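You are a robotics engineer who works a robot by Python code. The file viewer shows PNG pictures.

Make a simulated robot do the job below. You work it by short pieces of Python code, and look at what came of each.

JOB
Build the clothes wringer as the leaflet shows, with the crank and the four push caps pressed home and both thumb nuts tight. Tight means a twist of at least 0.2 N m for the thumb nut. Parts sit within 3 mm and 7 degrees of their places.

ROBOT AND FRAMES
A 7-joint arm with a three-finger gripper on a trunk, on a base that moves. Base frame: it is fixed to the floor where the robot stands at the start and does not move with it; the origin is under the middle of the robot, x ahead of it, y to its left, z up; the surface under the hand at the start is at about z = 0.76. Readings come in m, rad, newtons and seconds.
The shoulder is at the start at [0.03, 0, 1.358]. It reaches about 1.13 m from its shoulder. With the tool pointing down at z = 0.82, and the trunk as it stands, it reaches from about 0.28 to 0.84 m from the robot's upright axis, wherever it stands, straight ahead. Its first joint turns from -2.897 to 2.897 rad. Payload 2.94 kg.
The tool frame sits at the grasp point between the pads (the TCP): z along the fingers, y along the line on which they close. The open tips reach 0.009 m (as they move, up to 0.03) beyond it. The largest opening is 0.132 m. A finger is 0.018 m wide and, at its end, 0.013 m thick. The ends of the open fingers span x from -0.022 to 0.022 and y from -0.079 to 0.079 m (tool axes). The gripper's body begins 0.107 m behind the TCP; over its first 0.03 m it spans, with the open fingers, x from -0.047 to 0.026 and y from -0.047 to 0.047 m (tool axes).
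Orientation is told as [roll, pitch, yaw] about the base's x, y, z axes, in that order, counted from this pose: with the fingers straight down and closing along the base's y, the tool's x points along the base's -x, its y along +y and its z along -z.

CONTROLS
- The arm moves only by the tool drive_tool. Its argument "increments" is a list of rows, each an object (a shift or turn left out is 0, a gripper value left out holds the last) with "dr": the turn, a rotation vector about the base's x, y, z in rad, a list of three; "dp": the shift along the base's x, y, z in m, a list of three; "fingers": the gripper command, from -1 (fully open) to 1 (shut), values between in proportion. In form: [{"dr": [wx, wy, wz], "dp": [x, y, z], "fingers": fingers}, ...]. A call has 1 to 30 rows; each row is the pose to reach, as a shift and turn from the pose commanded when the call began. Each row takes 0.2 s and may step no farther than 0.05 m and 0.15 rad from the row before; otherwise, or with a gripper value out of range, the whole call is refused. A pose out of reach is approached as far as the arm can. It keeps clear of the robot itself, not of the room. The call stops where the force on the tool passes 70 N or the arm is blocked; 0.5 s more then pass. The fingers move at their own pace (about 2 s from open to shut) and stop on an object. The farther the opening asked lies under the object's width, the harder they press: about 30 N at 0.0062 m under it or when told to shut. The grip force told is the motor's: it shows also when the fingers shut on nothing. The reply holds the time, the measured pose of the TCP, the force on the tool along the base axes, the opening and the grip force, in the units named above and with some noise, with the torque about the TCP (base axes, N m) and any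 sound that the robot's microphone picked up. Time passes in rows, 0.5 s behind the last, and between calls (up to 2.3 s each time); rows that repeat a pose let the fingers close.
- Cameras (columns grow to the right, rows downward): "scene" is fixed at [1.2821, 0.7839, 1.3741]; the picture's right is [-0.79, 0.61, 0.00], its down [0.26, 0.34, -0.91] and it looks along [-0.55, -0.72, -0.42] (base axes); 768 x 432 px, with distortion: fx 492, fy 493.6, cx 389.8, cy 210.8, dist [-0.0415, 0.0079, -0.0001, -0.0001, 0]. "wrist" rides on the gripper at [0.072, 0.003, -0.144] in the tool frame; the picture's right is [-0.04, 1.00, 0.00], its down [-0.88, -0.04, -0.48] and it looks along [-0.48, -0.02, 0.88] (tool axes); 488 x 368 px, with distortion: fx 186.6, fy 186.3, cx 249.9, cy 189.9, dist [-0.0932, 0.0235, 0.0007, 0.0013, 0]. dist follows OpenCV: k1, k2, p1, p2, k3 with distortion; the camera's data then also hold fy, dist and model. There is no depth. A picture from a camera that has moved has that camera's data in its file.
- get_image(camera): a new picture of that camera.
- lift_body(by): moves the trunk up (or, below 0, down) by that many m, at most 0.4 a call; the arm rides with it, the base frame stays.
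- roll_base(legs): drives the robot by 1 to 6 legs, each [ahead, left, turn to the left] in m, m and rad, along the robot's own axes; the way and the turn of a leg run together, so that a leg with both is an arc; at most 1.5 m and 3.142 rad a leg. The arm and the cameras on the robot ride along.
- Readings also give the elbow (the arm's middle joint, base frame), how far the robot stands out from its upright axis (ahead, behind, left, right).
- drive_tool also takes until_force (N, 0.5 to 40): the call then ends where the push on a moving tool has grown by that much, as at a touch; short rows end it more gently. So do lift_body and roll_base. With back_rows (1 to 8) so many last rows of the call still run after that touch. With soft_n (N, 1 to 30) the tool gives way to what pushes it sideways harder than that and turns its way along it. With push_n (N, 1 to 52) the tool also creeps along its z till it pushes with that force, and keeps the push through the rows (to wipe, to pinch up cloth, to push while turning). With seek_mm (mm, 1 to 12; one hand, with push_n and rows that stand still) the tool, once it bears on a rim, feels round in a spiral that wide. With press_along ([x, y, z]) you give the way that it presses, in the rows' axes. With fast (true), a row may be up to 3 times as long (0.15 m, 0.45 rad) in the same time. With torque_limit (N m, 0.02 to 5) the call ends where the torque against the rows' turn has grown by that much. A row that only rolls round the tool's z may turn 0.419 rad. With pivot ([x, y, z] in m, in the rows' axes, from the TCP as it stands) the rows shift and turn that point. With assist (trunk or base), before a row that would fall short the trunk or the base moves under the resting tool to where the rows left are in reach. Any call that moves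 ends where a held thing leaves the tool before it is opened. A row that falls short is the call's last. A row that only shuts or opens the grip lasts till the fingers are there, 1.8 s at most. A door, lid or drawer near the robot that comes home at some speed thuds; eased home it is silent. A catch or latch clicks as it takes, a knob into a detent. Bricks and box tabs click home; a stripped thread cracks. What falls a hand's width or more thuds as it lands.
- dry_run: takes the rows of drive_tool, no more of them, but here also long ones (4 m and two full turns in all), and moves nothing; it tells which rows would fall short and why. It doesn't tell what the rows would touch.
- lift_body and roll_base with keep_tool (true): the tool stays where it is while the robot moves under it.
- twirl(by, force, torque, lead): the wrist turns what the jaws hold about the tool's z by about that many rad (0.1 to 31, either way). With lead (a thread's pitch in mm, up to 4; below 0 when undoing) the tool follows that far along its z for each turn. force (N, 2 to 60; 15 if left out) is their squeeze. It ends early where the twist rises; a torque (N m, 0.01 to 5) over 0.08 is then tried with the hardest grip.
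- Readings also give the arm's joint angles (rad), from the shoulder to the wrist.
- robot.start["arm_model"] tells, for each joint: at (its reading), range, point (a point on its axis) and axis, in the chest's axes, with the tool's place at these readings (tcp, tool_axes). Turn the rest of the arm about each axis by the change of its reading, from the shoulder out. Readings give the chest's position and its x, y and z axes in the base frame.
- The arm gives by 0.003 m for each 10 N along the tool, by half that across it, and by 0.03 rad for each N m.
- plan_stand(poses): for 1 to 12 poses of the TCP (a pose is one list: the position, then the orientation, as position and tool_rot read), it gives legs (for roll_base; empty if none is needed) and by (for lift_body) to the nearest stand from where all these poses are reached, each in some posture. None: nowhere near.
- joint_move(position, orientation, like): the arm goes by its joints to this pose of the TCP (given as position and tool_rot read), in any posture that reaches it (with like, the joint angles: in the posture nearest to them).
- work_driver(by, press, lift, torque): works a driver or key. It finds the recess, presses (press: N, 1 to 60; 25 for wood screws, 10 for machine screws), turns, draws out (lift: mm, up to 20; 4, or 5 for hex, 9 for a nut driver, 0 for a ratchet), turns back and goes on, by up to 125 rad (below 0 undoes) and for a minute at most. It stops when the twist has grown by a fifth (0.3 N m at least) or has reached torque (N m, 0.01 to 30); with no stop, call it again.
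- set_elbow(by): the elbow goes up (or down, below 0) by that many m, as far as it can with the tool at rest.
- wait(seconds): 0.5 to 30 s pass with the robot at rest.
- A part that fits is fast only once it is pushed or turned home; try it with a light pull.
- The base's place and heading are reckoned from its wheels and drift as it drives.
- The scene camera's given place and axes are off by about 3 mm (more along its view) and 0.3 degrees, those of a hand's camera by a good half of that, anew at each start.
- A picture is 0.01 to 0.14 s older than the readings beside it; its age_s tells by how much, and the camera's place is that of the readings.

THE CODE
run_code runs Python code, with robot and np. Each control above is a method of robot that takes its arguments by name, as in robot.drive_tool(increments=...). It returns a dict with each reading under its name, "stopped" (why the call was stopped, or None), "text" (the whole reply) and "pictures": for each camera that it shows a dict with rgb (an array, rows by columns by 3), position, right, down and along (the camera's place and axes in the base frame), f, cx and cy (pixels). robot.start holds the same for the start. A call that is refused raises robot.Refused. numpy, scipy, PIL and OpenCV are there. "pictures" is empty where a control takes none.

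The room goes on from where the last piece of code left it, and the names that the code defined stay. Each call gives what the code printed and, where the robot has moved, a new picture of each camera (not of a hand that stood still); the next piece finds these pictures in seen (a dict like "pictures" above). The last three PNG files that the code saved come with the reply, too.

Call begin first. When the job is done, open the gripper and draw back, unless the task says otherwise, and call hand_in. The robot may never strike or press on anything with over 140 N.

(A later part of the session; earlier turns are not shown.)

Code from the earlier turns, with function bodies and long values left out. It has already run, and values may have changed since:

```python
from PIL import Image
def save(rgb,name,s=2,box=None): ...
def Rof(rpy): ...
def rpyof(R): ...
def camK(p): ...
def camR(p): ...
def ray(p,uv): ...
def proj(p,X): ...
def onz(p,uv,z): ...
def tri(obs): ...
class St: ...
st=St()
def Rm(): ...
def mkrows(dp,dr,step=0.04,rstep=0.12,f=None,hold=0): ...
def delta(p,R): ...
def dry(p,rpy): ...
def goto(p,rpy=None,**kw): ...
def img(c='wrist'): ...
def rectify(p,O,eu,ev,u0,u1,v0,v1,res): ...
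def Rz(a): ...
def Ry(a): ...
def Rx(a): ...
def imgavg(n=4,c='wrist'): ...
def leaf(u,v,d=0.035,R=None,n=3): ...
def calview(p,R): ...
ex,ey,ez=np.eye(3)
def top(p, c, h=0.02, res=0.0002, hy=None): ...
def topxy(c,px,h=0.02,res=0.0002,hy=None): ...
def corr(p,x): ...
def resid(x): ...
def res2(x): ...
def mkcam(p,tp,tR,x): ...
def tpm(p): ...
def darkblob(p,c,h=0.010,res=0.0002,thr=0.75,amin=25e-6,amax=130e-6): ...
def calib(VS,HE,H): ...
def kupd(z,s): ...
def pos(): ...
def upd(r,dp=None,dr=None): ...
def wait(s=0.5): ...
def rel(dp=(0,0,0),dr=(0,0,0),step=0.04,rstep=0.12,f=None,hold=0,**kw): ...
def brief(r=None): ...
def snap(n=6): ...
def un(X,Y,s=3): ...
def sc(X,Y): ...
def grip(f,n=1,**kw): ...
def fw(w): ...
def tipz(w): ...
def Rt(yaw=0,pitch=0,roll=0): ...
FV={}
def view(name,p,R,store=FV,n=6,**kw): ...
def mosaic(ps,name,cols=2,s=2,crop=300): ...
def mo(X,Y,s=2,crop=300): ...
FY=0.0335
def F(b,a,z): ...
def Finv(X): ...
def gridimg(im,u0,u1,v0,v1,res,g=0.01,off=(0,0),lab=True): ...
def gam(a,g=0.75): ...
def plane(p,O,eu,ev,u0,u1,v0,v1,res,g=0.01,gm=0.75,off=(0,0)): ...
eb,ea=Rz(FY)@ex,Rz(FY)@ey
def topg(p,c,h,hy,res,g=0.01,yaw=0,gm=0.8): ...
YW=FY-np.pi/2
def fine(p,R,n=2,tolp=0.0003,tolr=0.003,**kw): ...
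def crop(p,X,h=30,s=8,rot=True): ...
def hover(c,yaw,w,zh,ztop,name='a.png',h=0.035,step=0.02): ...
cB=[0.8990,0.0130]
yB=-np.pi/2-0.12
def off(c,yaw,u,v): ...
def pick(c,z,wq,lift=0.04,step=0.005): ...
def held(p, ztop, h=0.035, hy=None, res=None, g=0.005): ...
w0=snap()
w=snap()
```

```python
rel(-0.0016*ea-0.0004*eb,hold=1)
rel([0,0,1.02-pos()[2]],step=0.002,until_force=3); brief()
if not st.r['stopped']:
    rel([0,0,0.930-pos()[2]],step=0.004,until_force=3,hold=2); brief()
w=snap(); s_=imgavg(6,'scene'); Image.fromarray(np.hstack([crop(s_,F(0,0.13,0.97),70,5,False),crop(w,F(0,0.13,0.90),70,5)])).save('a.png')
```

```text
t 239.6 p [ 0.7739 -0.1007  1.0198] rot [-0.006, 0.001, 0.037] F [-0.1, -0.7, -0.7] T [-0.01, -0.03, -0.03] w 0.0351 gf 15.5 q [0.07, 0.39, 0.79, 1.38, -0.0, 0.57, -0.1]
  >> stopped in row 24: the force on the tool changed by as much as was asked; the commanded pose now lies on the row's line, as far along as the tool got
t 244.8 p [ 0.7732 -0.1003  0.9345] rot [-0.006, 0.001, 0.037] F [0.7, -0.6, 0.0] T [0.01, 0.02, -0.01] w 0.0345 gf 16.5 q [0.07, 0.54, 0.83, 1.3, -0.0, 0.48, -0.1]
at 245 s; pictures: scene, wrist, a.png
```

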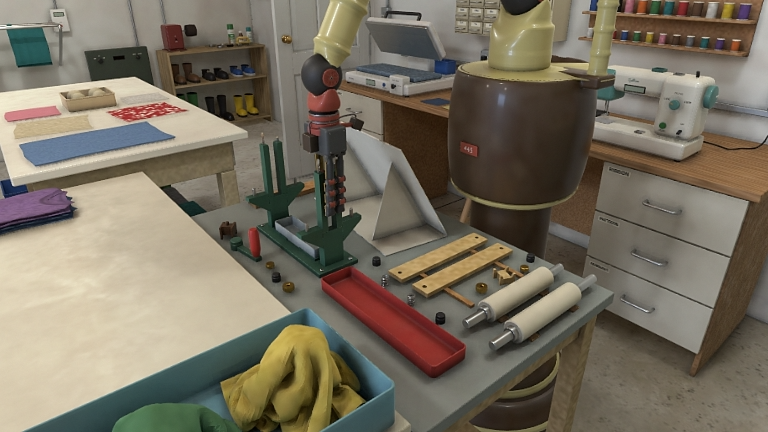

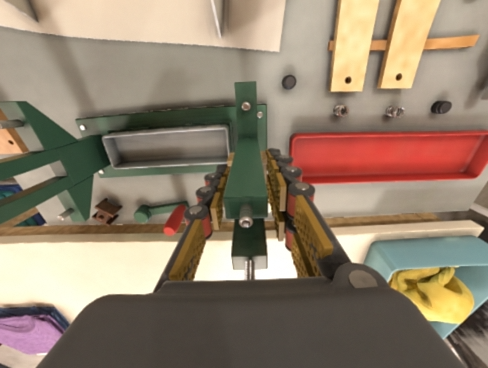

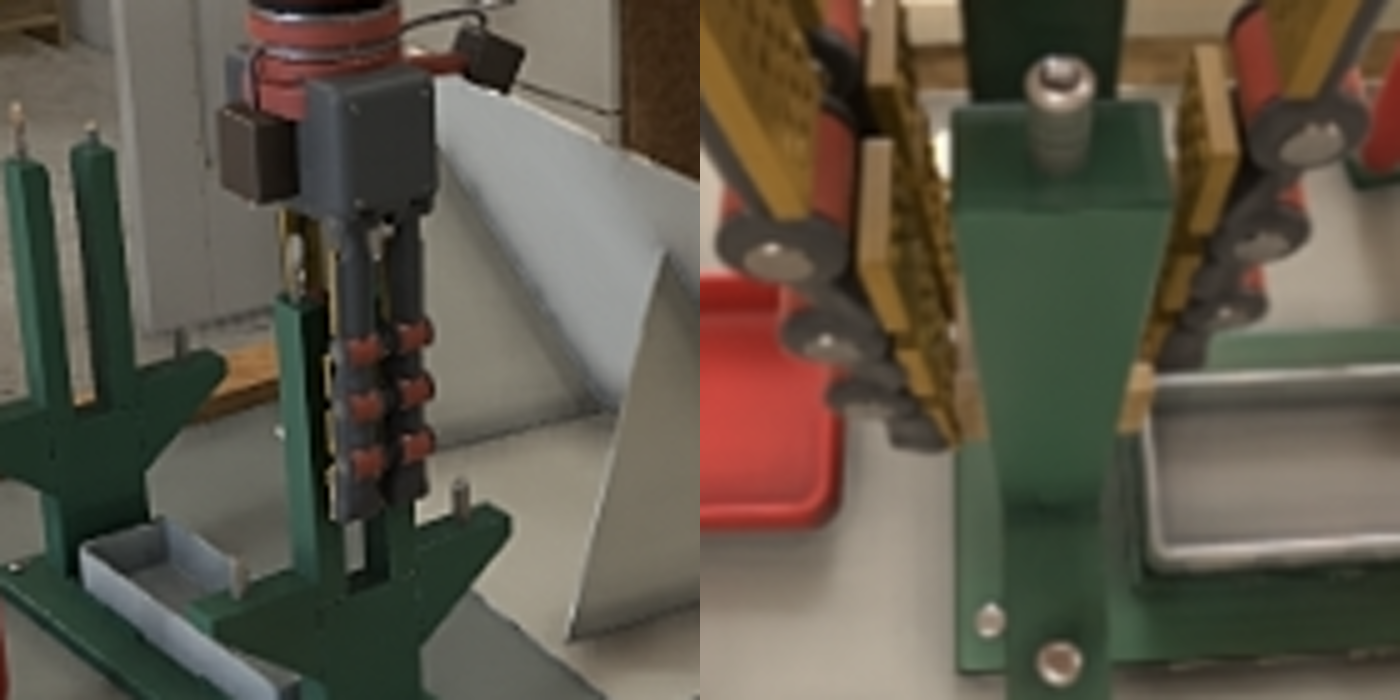

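```python
wait(1.0); brief()
for i in range(5):
    rel([0,0,-0.0007],hold=4); brief()
    if abs(st.r['mean force'][2])>5: break
```

```text
t 245.8 p [ 0.7736 -0.1005  0.9342] rot [-0.006, 0.001, 0.037] F [0.87, 0.08, -0.04] T [0.01, -0.02, -0.01] w 0.0345 gf 16.2 q [0.07, 0.54, 0.83, 1.3, -0.0, 0.48, -0.1]
t 246.9 p [ 0.7736 -0.101   0.934 ] rot [-0.006, 0.001, 0.037] F [-0.06, 0.08, 0.19] T [0.0, 0.0, -0.01] w 0.0345 gf 16.0 q [0.07, 0.54, 0.83, 1.3, -0.0, 0.48, -0.1]
t 248.2 p [ 0.7738 -0.1011  0.9331] rot [-0.006, 0.001, 0.037] F [0.0, 0.18, -0.05] T [0.0, -0.05, -0.01] w 0.0345 gf 16.2 q [0.07, 0.54, 0.83, 1.3, -0.0, 0.48, -0.1]
t 249.3 p [ 0.7739 -0.1012  0.9325] rot [-0.006, 0.001, 0.037] F [0.11, 0.46, -0.32] T [0.0, 0.03, -0.05] w 0.0345 gf 16.1 q [0.07, 0.54, 0.83, 1.3, -0.0, 0.48, -0.1]
t 250.4 p [ 0.7735 -0.101   0.9316] rot [-0.006, 0.001, 0.037] F [0.01, 0.12, -0.17] T [-0.01, -0.02, -0.03] w 0.0345 gf 16.0 q [0.07, 0.54, 0.83, 1.3, -0.0, 0.47, -0.1]
t 251.5 p [ 0.7734 -0.101   0.9308] rot [-0.006, 0.001, 0.037] F [0.41, -0.16, 0.03] T [-0.03, 0.01, 0.01] w 0.0345 gf 16.7 q [0.07, 0.55, 0.83, 1.29, -0.0, 0.47, -0.1]
at 252 s; pictures: scene, wrist
```

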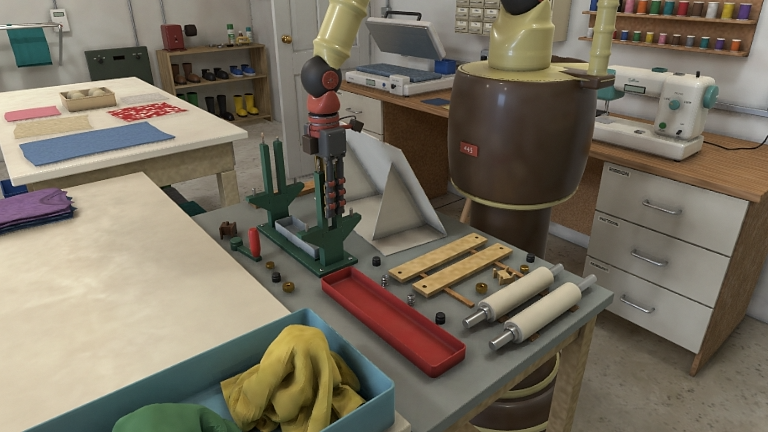

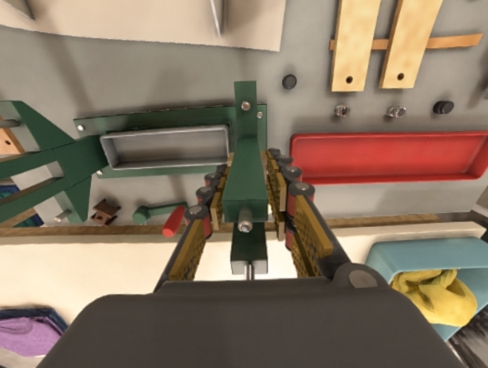

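```python
rel([0,0,-0.018],step=0.001,until_force=3); brief()
w=snap(); s_=imgavg(6,'scene'); Image.fromarray(np.hstack([crop(s_,F(0,0.13,0.97),70,5,False),crop(w,F(0,0.13,0.90),70,5)])).save('a.png')
```

```text
>> stopped in row 7: the force on the tool changed by as much as was asked; the commanded pose now lies on the row's line, as far along as the tool got
t 253.3 p [ 0.7744 -0.1017  0.9251] rot [-0.003, 0.002, 0.034] F [0.2, 1.2, -1.2] T [-0.03, -0.02, -0.02] w 0.0345 gf 16.0 q [0.07, 0.56, 0.83, 1.29, -0.0, 0.47, -0.11]
at 253 s; pictures: scene, wrist, a.png
```

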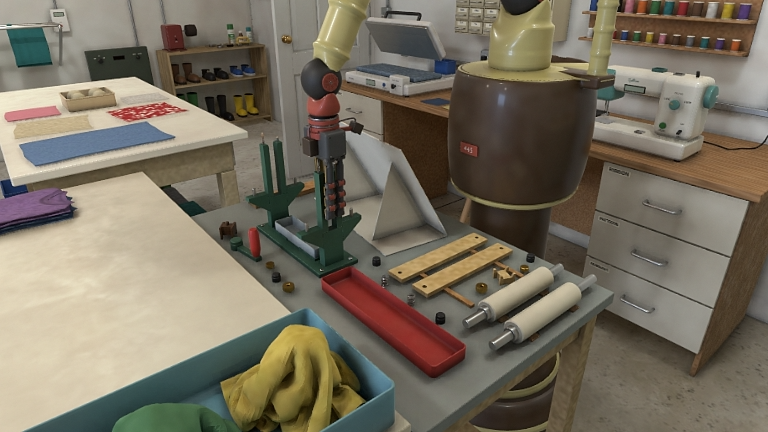

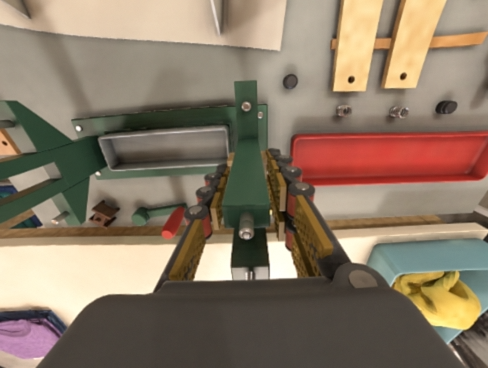

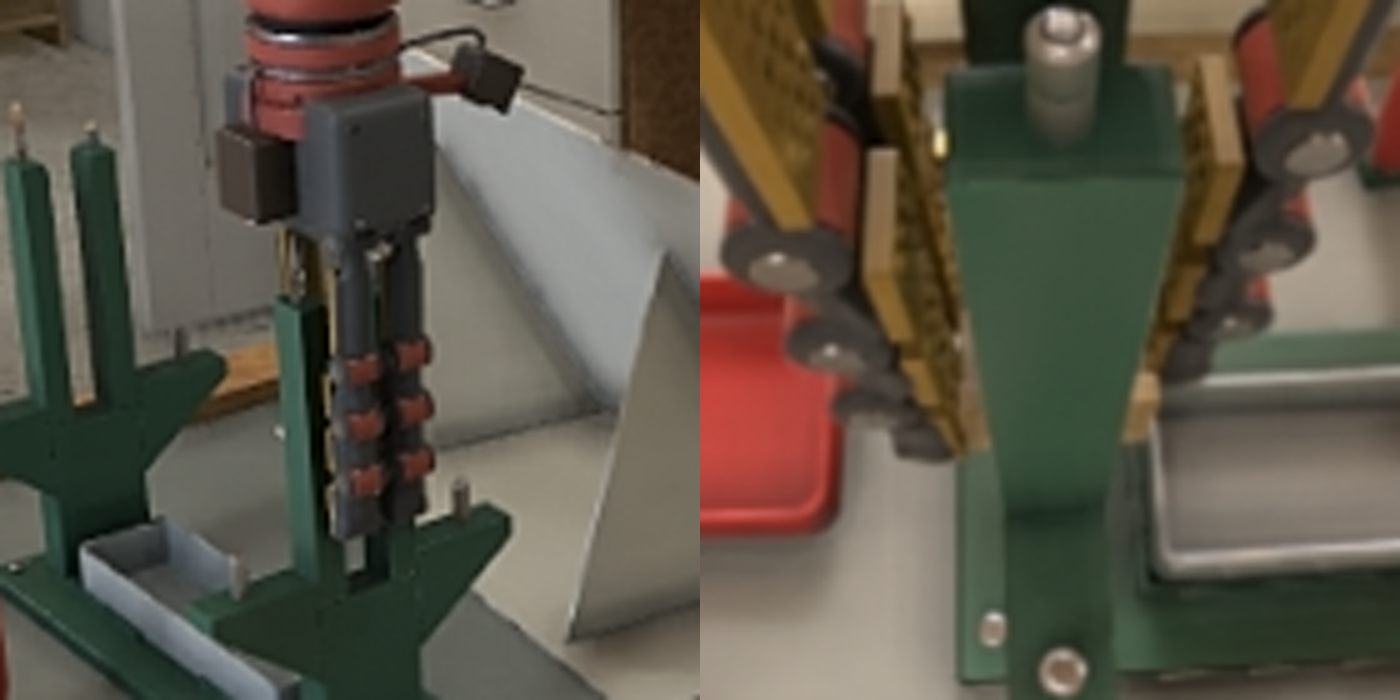

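```python
rel([0,0,0.001],hold=1); grip(fw(0.05),3); brief()
rel([0,0,0.14],step=0.025,hold=1); 
view('c1',F(0,0.20,0.98),Rt(YW,-0.5),f=-1)
s_=imgavg(6,'scene')
Image.fromarray(np.hstack([crop(s_,F(0,0.13,0.89),35,8,False),plane(FV['c1'],F(0,0.1475,0),eb,ez,-0.035,0.035,0.84,0.91,0.000125,g=0.005)])).save('a.png')
```

```text
t 255.0 p [ 0.7744 -0.101   0.9267] rot [-0.003, 0.004, 0.037] F [0.22, 0.01, -0.03] T [0.02, 0.02, 0.0] w 0.0504 gf 0.1 q [0.07, 0.55, 0.83, 1.29, -0.0, 0.47, -0.1]
t 260.7 p [ 0.7709 -0.0292  0.9816] rot [-0.001, -0.506, -1.537] F [0.0, -0.02, 0.01] T [0.01, 0.0, -0.02] w 0.1317 gf 0.0 q [-0.28, 0.42, 1.05, 1.08, -0.68, 0.84, 2.34]
Traceback (most recent call last):
  File "code42", line 6, in <module>
    Image.fromarray(np.hstack([crop(s_,F(0,0.13,0.89),35,8,False),plane(FV['c1'],F(0,0.1475,0),eb,ez,-0.035,0.035,0.84,0.91,0.000125,g=0.005)])).save('a.png')
                    ~~~~~~~~~^^^^^^^^^^^^^^^^^^^^^^^^^^^^^^^^^^^^^^^^^^^^^^^^^^^^^^^^^^^^^^^^^^^^^^^^^^^^^^^^^^^^^^^^^^^^^^^^^^^^^^^^^^^^^^^^^^
ValueError: all the input array dimensions except for the concatenation axis must match exactly, but along dimension 0, the array at index 0 has size 560 and the array at index 1 has size 561
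at 261 s; pictures: scene, wrist
```

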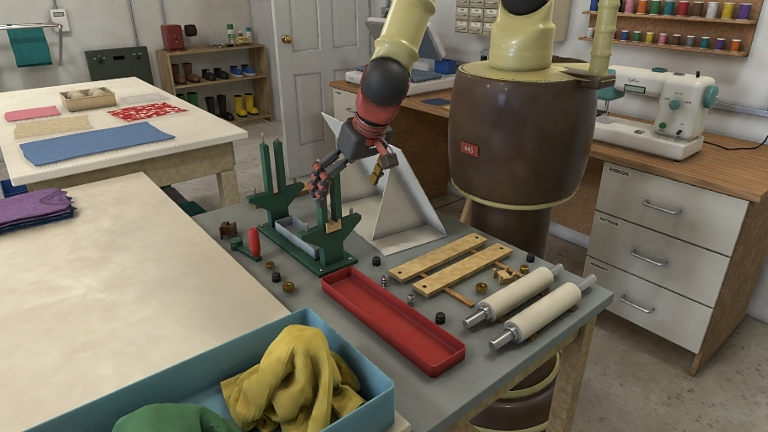

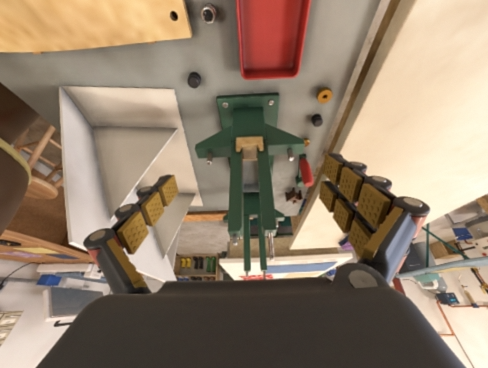

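```python
def hcat(ims,name=None):
    H_=max(i.shape[0] for i in ims); a=np.hstack([np.pad(i,((0,H_-i.shape[0]),(0,4),(0,0))) for i in ims])
    if name: Image.fromarray(a).save(name)
    return a
def vcat(ims,name=None):
    W_=max(i.shape[1] for i in ims); a=np.vstack([np.pad(i,((0,4),(0,W_-i.shape[1]),(0,0))) for i in ims])
    if name: Image.fromarray(a).save(name)
    return a
hcat([crop(s_,F(0,0.13,0.89),35,8,False),plane(FV['c1'],F(0,0.1475,0),eb,ez,-0.035,0.035,0.84,0.91,0.000125,g=0.005)],'a.png')
goto([0.75,0.08,1.05],Rt(YW)); goto([0.56,0.2,0.95],Rt(0))
view('P0',[0.52,0.24,0.90],Rt(0))
Image.fromarray(topg(FV['P0'],[0.53,0.24,0.784],0.2,0.16,0.0003,g=0.02)).save('b.png')
```

```text
t 266.7 p [0.5193 0.2409 0.9004] rot [0.005, 0.007, -0.004] F [-0.45, 0.71, -0.43] T [-0.01, -0.02, -0.04] w 0.1317 gf 0.0 q [-0.75, 0.23, 1.21, 1.42, 0.03, 0.28, 0.73]
at 267 s; pictures: scene, wrist, a.png, b.png
```

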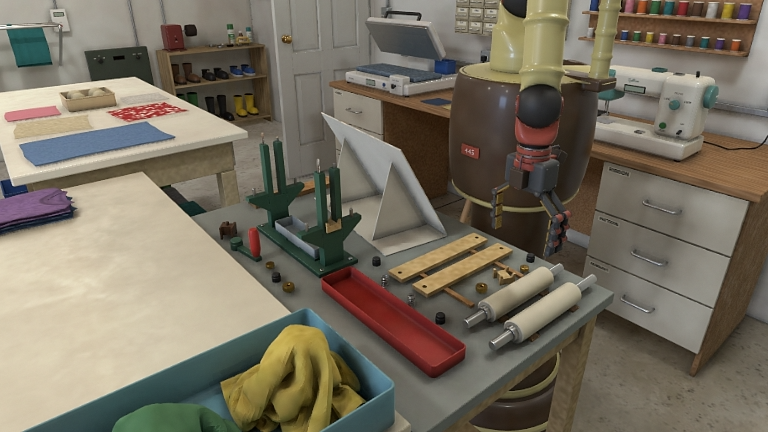

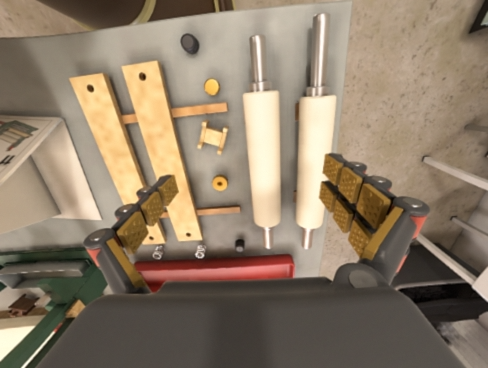

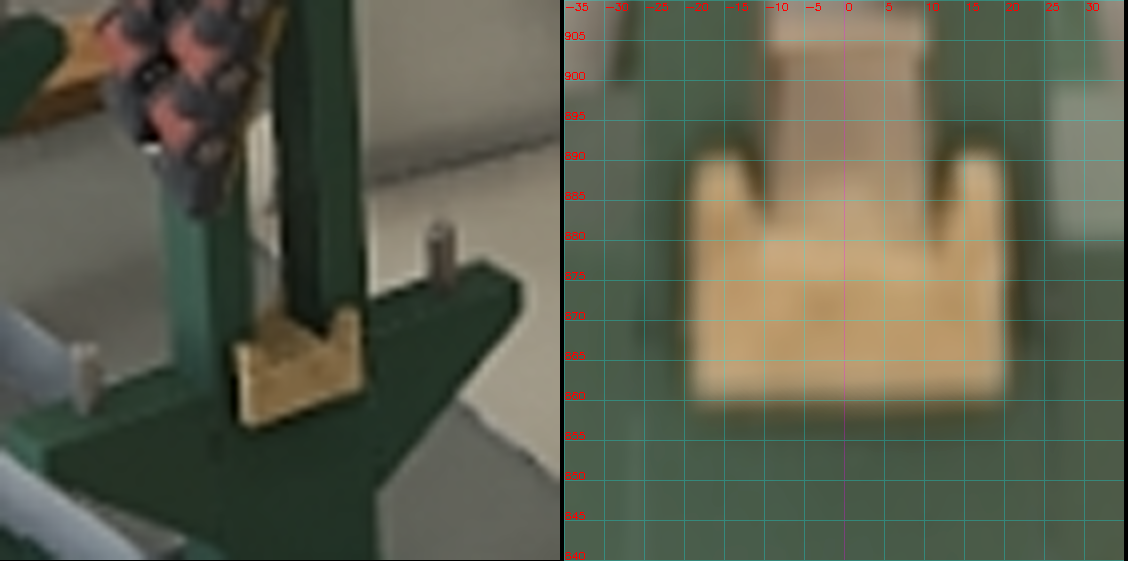

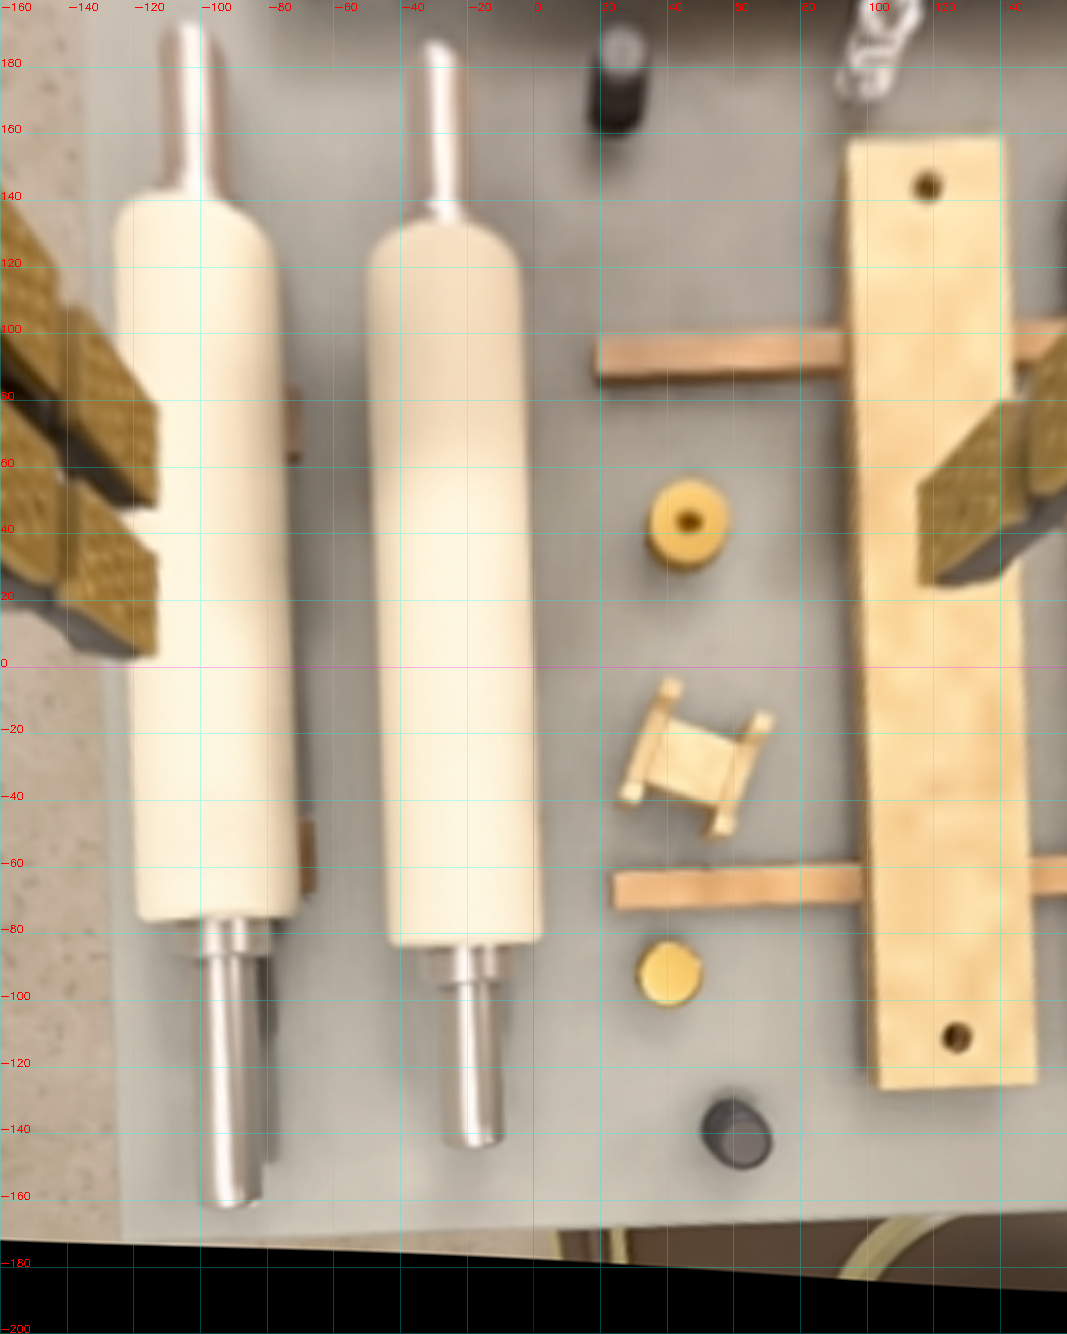

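```python
cB=[0.503,0.1908]; yB=-0.359
w=hover(cB,yB,0.044,0.845,0.784)
```

```text
t 271.1 p [0.503  0.1908 0.8455] rot [0.0, 0.003, -0.364] F [0.17, -0.58, -0.08] T [0.01, -0.01, -0.01] w 0.044 gf 0.1 q [-0.69, 0.3, 1.28, 1.42, 0.03, 0.14, 1.02]
at 271 s; pictures: scene, wrist, a.png
```

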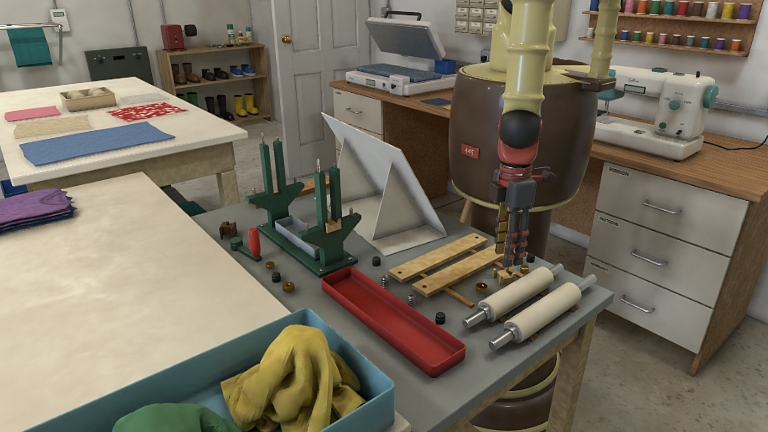

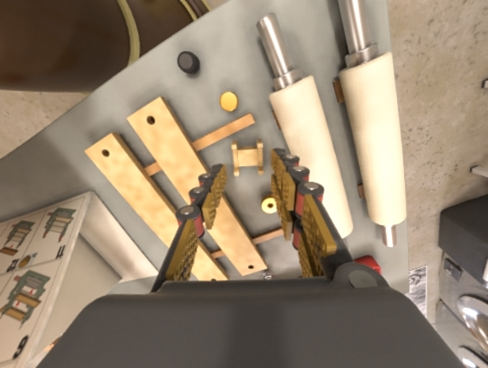

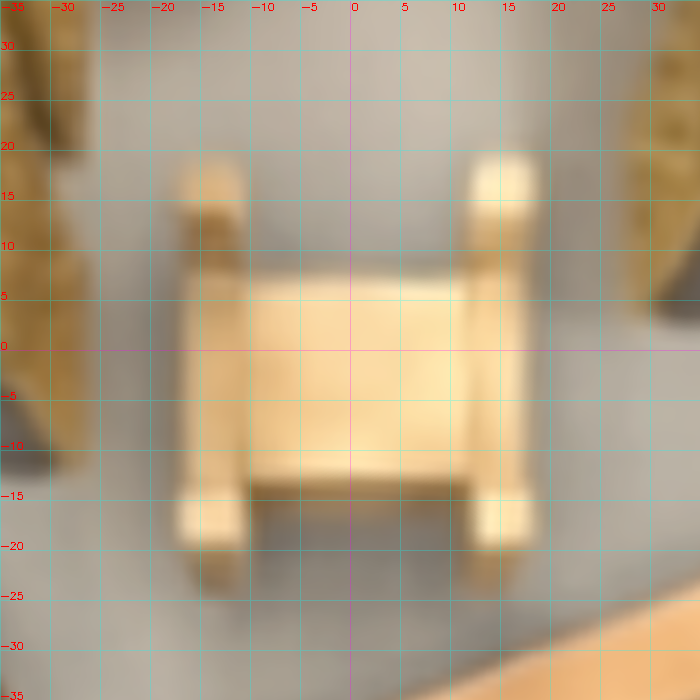

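```python
w=pick(off(cB,yB,0.5,-0.1),0.7935,0.031)
if w is not None:
    h1=held(w,0.776)
    goto([0.56,0.19,1.0],step=0.03); goto([0.70,0.1,1.10],Rt(FY),step=0.03); goto(F(0,-0.13,1.10),Rt(FY),step=0.03)
    fine(F(0,-0.1305,1.07),Rt(FY)); w0=snap(); brief()
    rel([0,0,1.046-pos()[2]],step=0.005,until_force=3,hold=2); w=snap(); brief()
    hcat([topg(w0,F(0,-0.13,1.002),0.035,0.03,0.0001,g=0.005,yaw=FY),topg(w,F(0,-0.13,1.002),0.035,0.03,0.0001,g=0.005,yaw=FY),topg(w,F(0,-0.13,pos()[2]+0.776-st.zg),0.035,0.03,0.0001,g=0.005,yaw=FY)],'a.png')
```

```text
t 274.4 p [0.5026 0.1908 0.7935] rot [0.0, 0.003, -0.364] F [0.2, -0.5, -0.9] T [-0.01, -0.02, 0.0] w 0.044 gf 0.1 q [-0.69, 0.45, 1.3, 1.3, 0.05, 0.09, 1.0]
t 276.0 p [0.503  0.191  0.7938] rot [-0.002, 0.005, -0.364] F [-0.13, 0.24, 0.28] T [0.0, 0.0, -0.02] w 0.0349 gf 14.4 q [-0.69, 0.45, 1.3, 1.3, 0.04, 0.09, 1.01]
t 277.3 p [0.5033 0.191  0.8334] rot [-0.002, 0.005, -0.364] F [0.23, -0.34, 0.48] T [0.0, 0.02, -0.02] w 0.0349 gf 14.8 q [-0.69, 0.34, 1.28, 1.4, 0.03, 0.13, 1.02]
t 287.6 p [ 0.7832 -0.3604  1.0702] rot [0.0, -0.004, 0.031] F [-0.2, -0.12, -0.06] T [-0.01, 0.0, -0.01] w 0.0349 gf 14.6 q [0.48, 0.43, 0.77, 1.12, 0.0, 0.82, -0.52]
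t 289.6 p [ 0.7836 -0.3605  1.0456] rot [0.0, -0.004, 0.031] F [-0.01, -0.37, -0.37] T [0.01, -0.03, -0.02] w 0.0349 gf 14.9 q [0.47, 0.47, 0.78, 1.1, 0.0, 0.79, -0.52]
at 290 s; pictures: scene, wrist, a.png
```

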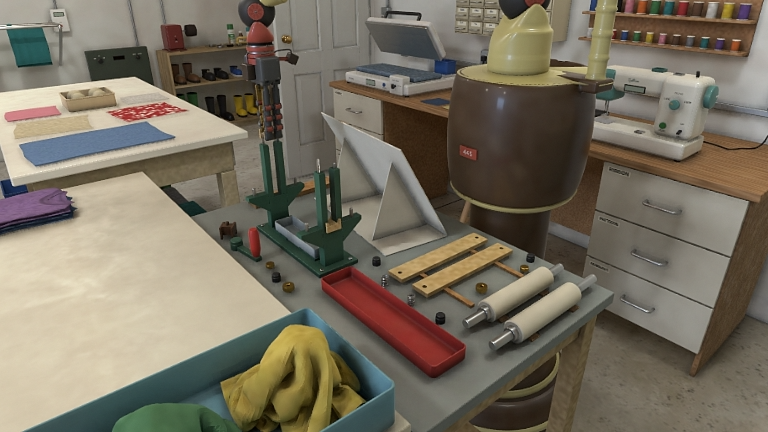

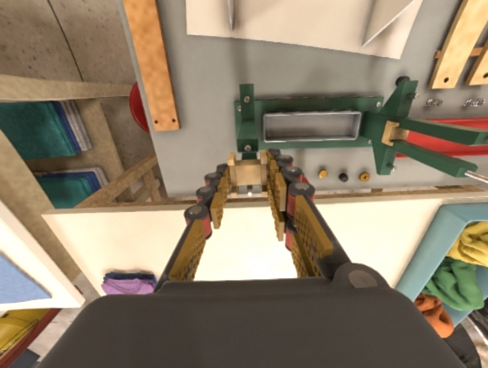

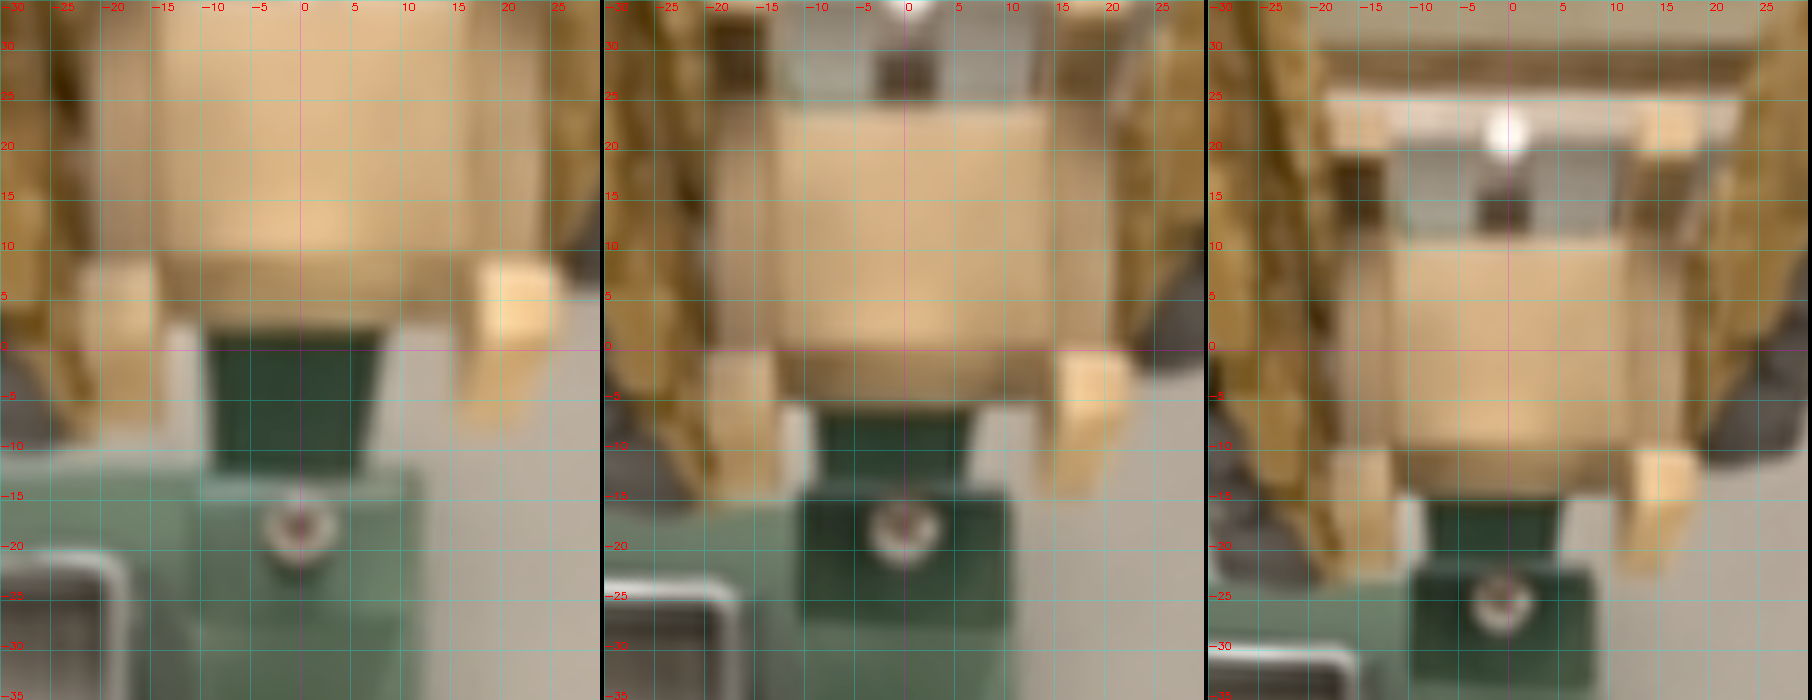

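```python
rel(-0.001*eb,hold=1)
rel([0,0,1.02-pos()[2]],step=0.002,until_force=3); brief()
if not st.r['stopped']:
    rel([0,0,0.9275-pos()[2]],step=0.004,until_force=4,hold=2); brief()
if pos()[2]<0.93:
    grip(fw(0.05),3); rel([0,0,0.16],step=0.025,hold=1)
    goto(F(0,-0.10,1.10),Rt(YW),f=-1); view('c2',F(0,-0.045,1.02),Rt(YW,-0.1))
    s_=imgavg(6,'scene')
    hcat([crop(s_,F(0,-0.13,0.89),35,8,False),plane(FV['c2'],F(0,-0.1125,0),eb,ez,-0.035,0.035,0.84,0.91,0.000125,g=0.005)],'a.png')
```

```text
t 293.3 p [ 0.7823 -0.3592  1.0196] rot [0.0, -0.004, 0.031] F [0.0, -1.7, -0.5] T [0.0, -0.03, 0.01] w 0.0349 gf 14.1 q [0.48, 0.5, 0.79, 1.09, 0.0, 0.75, -0.52]
t 298.6 p [ 0.7821 -0.3601  0.9268] rot [0.0, -0.004, 0.031] F [-0.01, 0.01, 0.05] T [-0.02, -0.02, -0.01] w 0.0349 gf 14.5 q [0.48, 0.66, 0.81, 1.02, 0.0, 0.64, -0.52]
t 306.7 p [ 0.7785 -0.2754  1.0208] rot [-0.003, -0.1, -1.54] F [0.08, 0.1, -0.41] T [0.03, 0.01, 0.0] w 0.1319 gf 0.1 q [0.31, 0.39, 0.83, 1.24, -0.16, 0.65, 1.35]
at 307 s; pictures: scene, wrist, a.png
```

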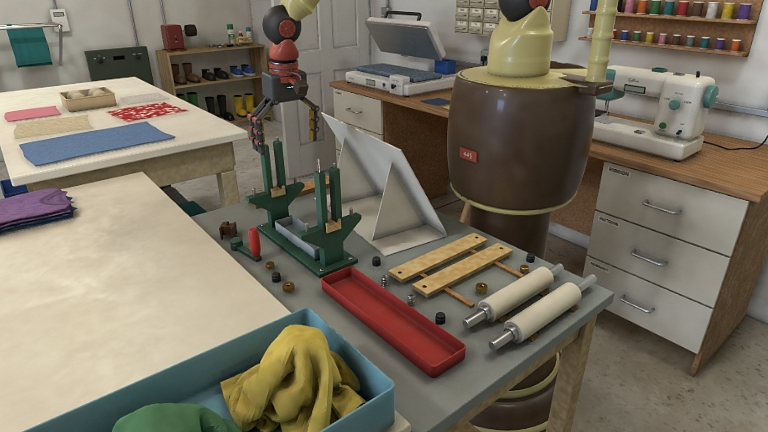

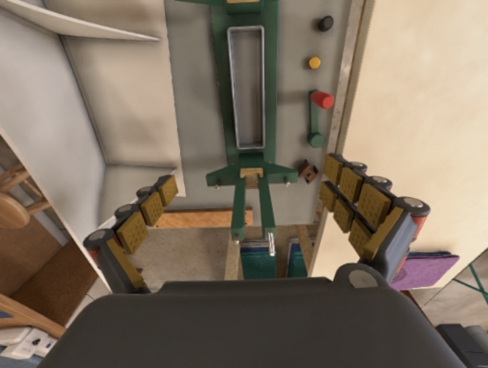

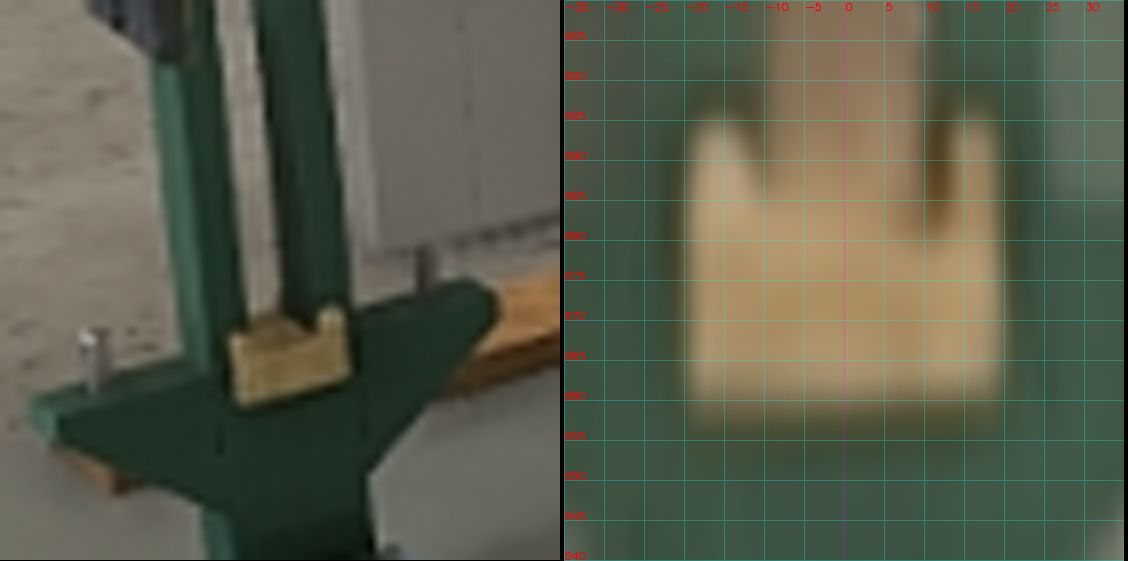

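```python
goto(F(0,-0.02,1.10),Rt(YW)); goto([0.70,0.2,1.08],Rt(0)); 
view('r0',[0.745,0.325,0.87],Rt(FY))
view('r1',[0.62,0.335,0.87],Rt(FY))
view('r2',[0.49,0.335,0.87],Rt(FY))
view('r3',[0.44,0.33,0.86],Rt(FY,-0.3))
cR=[0.55,0.335,0.79]
hcat([topg(FV[k],cR,0.2,0.12,0.0003,g=0.01,yaw=FY) for k in ['r0','r2']],'a.png')
mosaic([FV[k] for k in ['r0','r1','r2','r3']],'b.png')
```

```text
t 314.6 p [0.7441 0.325  0.8705] rot [-0.005, -0.002, 0.035] F [0.2, 0.41, -0.41] T [0.03, 0.0, 0.01] w 0.1319 gf 0.0 q [-0.62, 0.8, 0.73, 0.99, -0.0, 0.61, 0.58]
t 316.4 p [0.6205 0.3352 0.8698] rot [0.003, 0.0, 0.035] F [-0.23, 0.02, -0.06] T [0.04, 0.01, 0.02] w 0.1319 gf 0.0 q [-0.76, 0.6, 0.87, 1.22, 0.0, 0.44, 0.72]
t 318.2 p [0.4892 0.3355 0.8703] rot [0.003, 0.0, 0.035] F [-0.68, 0.04, -0.09] T [0.02, -0.03, -0.02] w 0.1319 gf 0.1 q [-0.94, 0.45, 0.98, 1.42, 0.0, 0.29, 0.9]
t 319.7 p [0.4389 0.33   0.8599] rot [-0.006, -0.297, 0.028] F [0.19, 0.02, 0.02] T [0.01, -0.03, -0.02] w 0.1319 gf 0.1 q [-1.18, 0.09, 1.57, 1.14, -0.92, 0.35, 2.02]
at 320 s; pictures: scene, wrist, a.png, b.png
```

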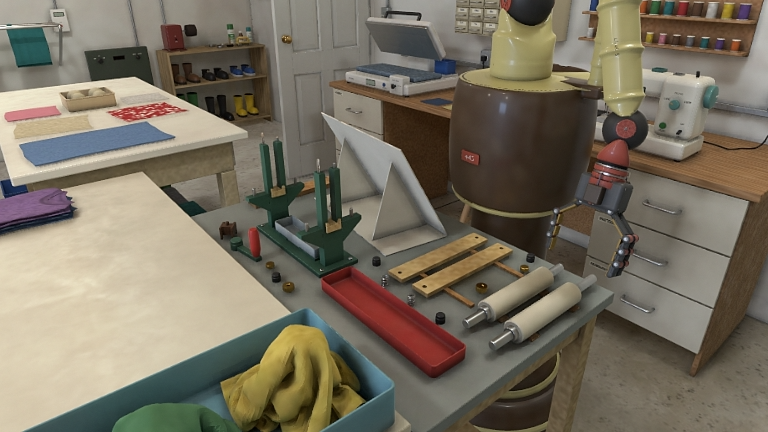

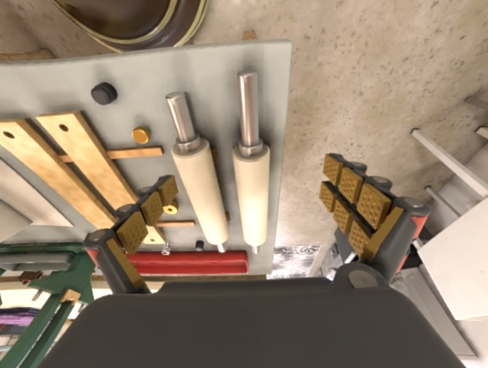

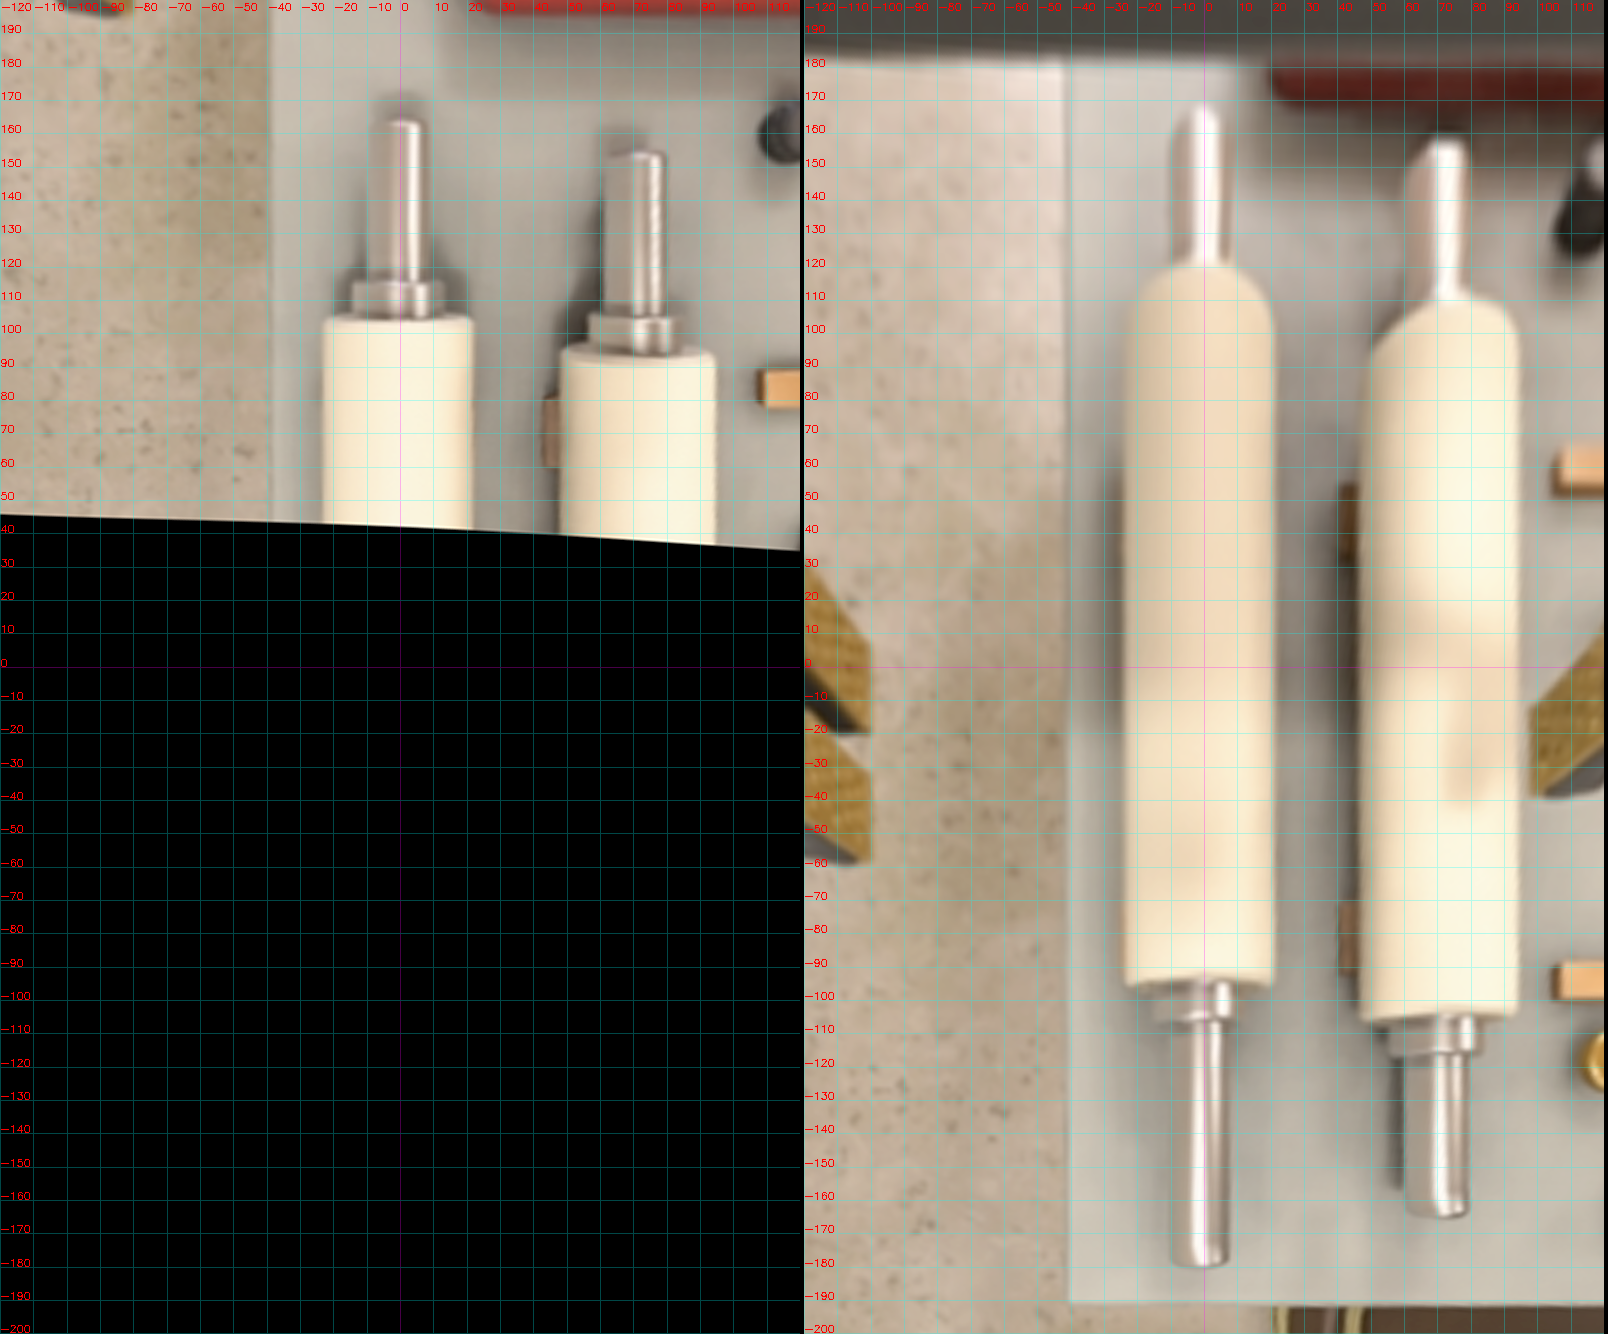

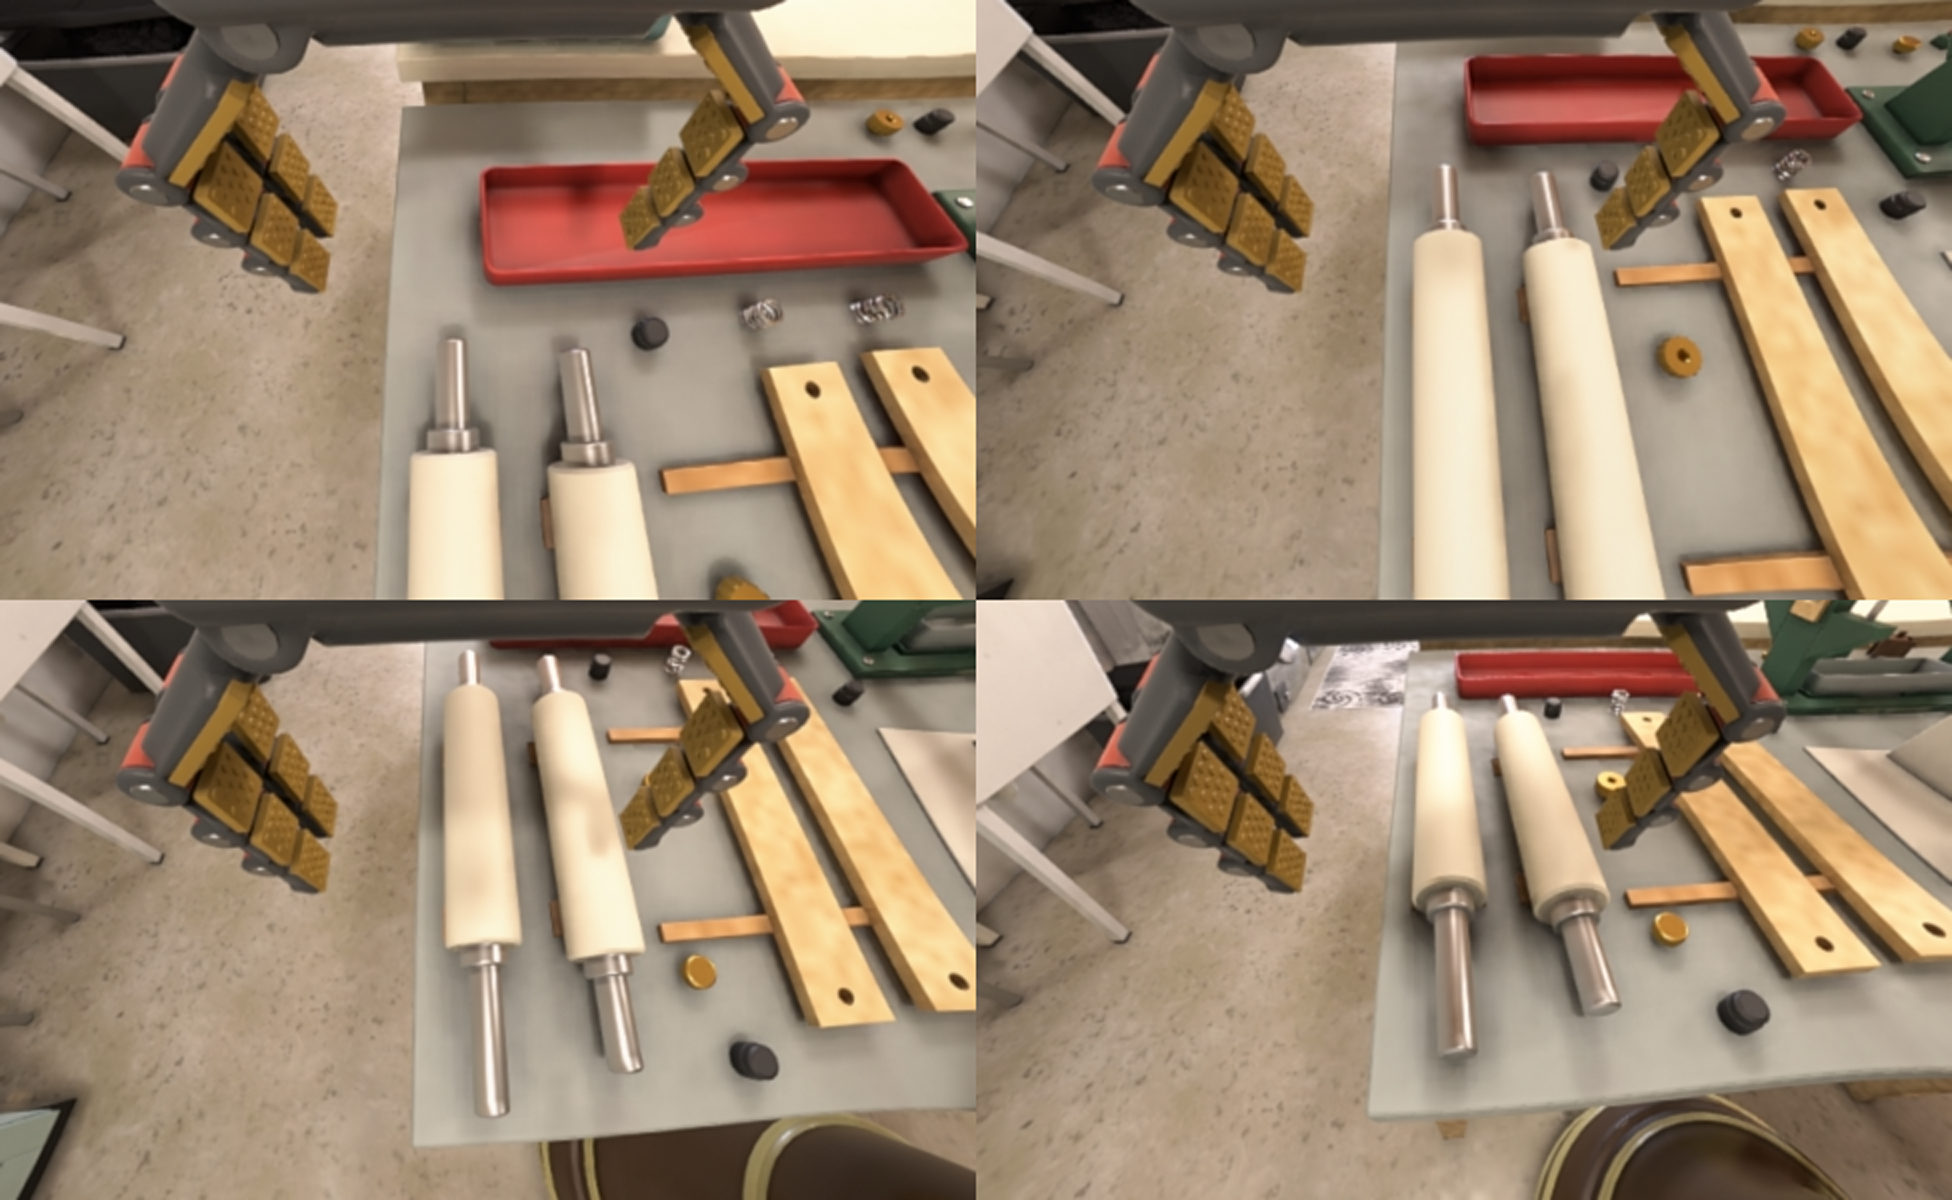

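```python
cR1=off(cR,FY,-0.8,5.0); cR2=off(cR,FY,70.3,-5.5); print(cR1,cR2)
goto([0.52,0.335,0.89],Rt(FY)); grip(fw(0.056),2)
goto(cR1+[0,0,0.86],Rt(FY),step=0.02); fine(cR1+[0,0,0.86],Rt(FY)); w=snap(); brief()
Image.fromarray(topg(w,cR1+[0,0,0.791],0.19,0.06,0.0003,yaw=FY)).save('a.png')
```

```text
[0.555 0.336 0.   ] [0.5469 0.2646 0.    ]
t 324.9 p [0.555  0.3361 0.8597] rot [0.003, -0.001, 0.034] F [0.39, -0.26, 0.5] T [-0.01, -0.01, -0.01] w 0.0562 gf 0.0 q [-0.84, 0.62, 0.79, 1.42, 0.0, 0.31, 0.8]
at 325 s; pictures: scene, wrist, a.png
```

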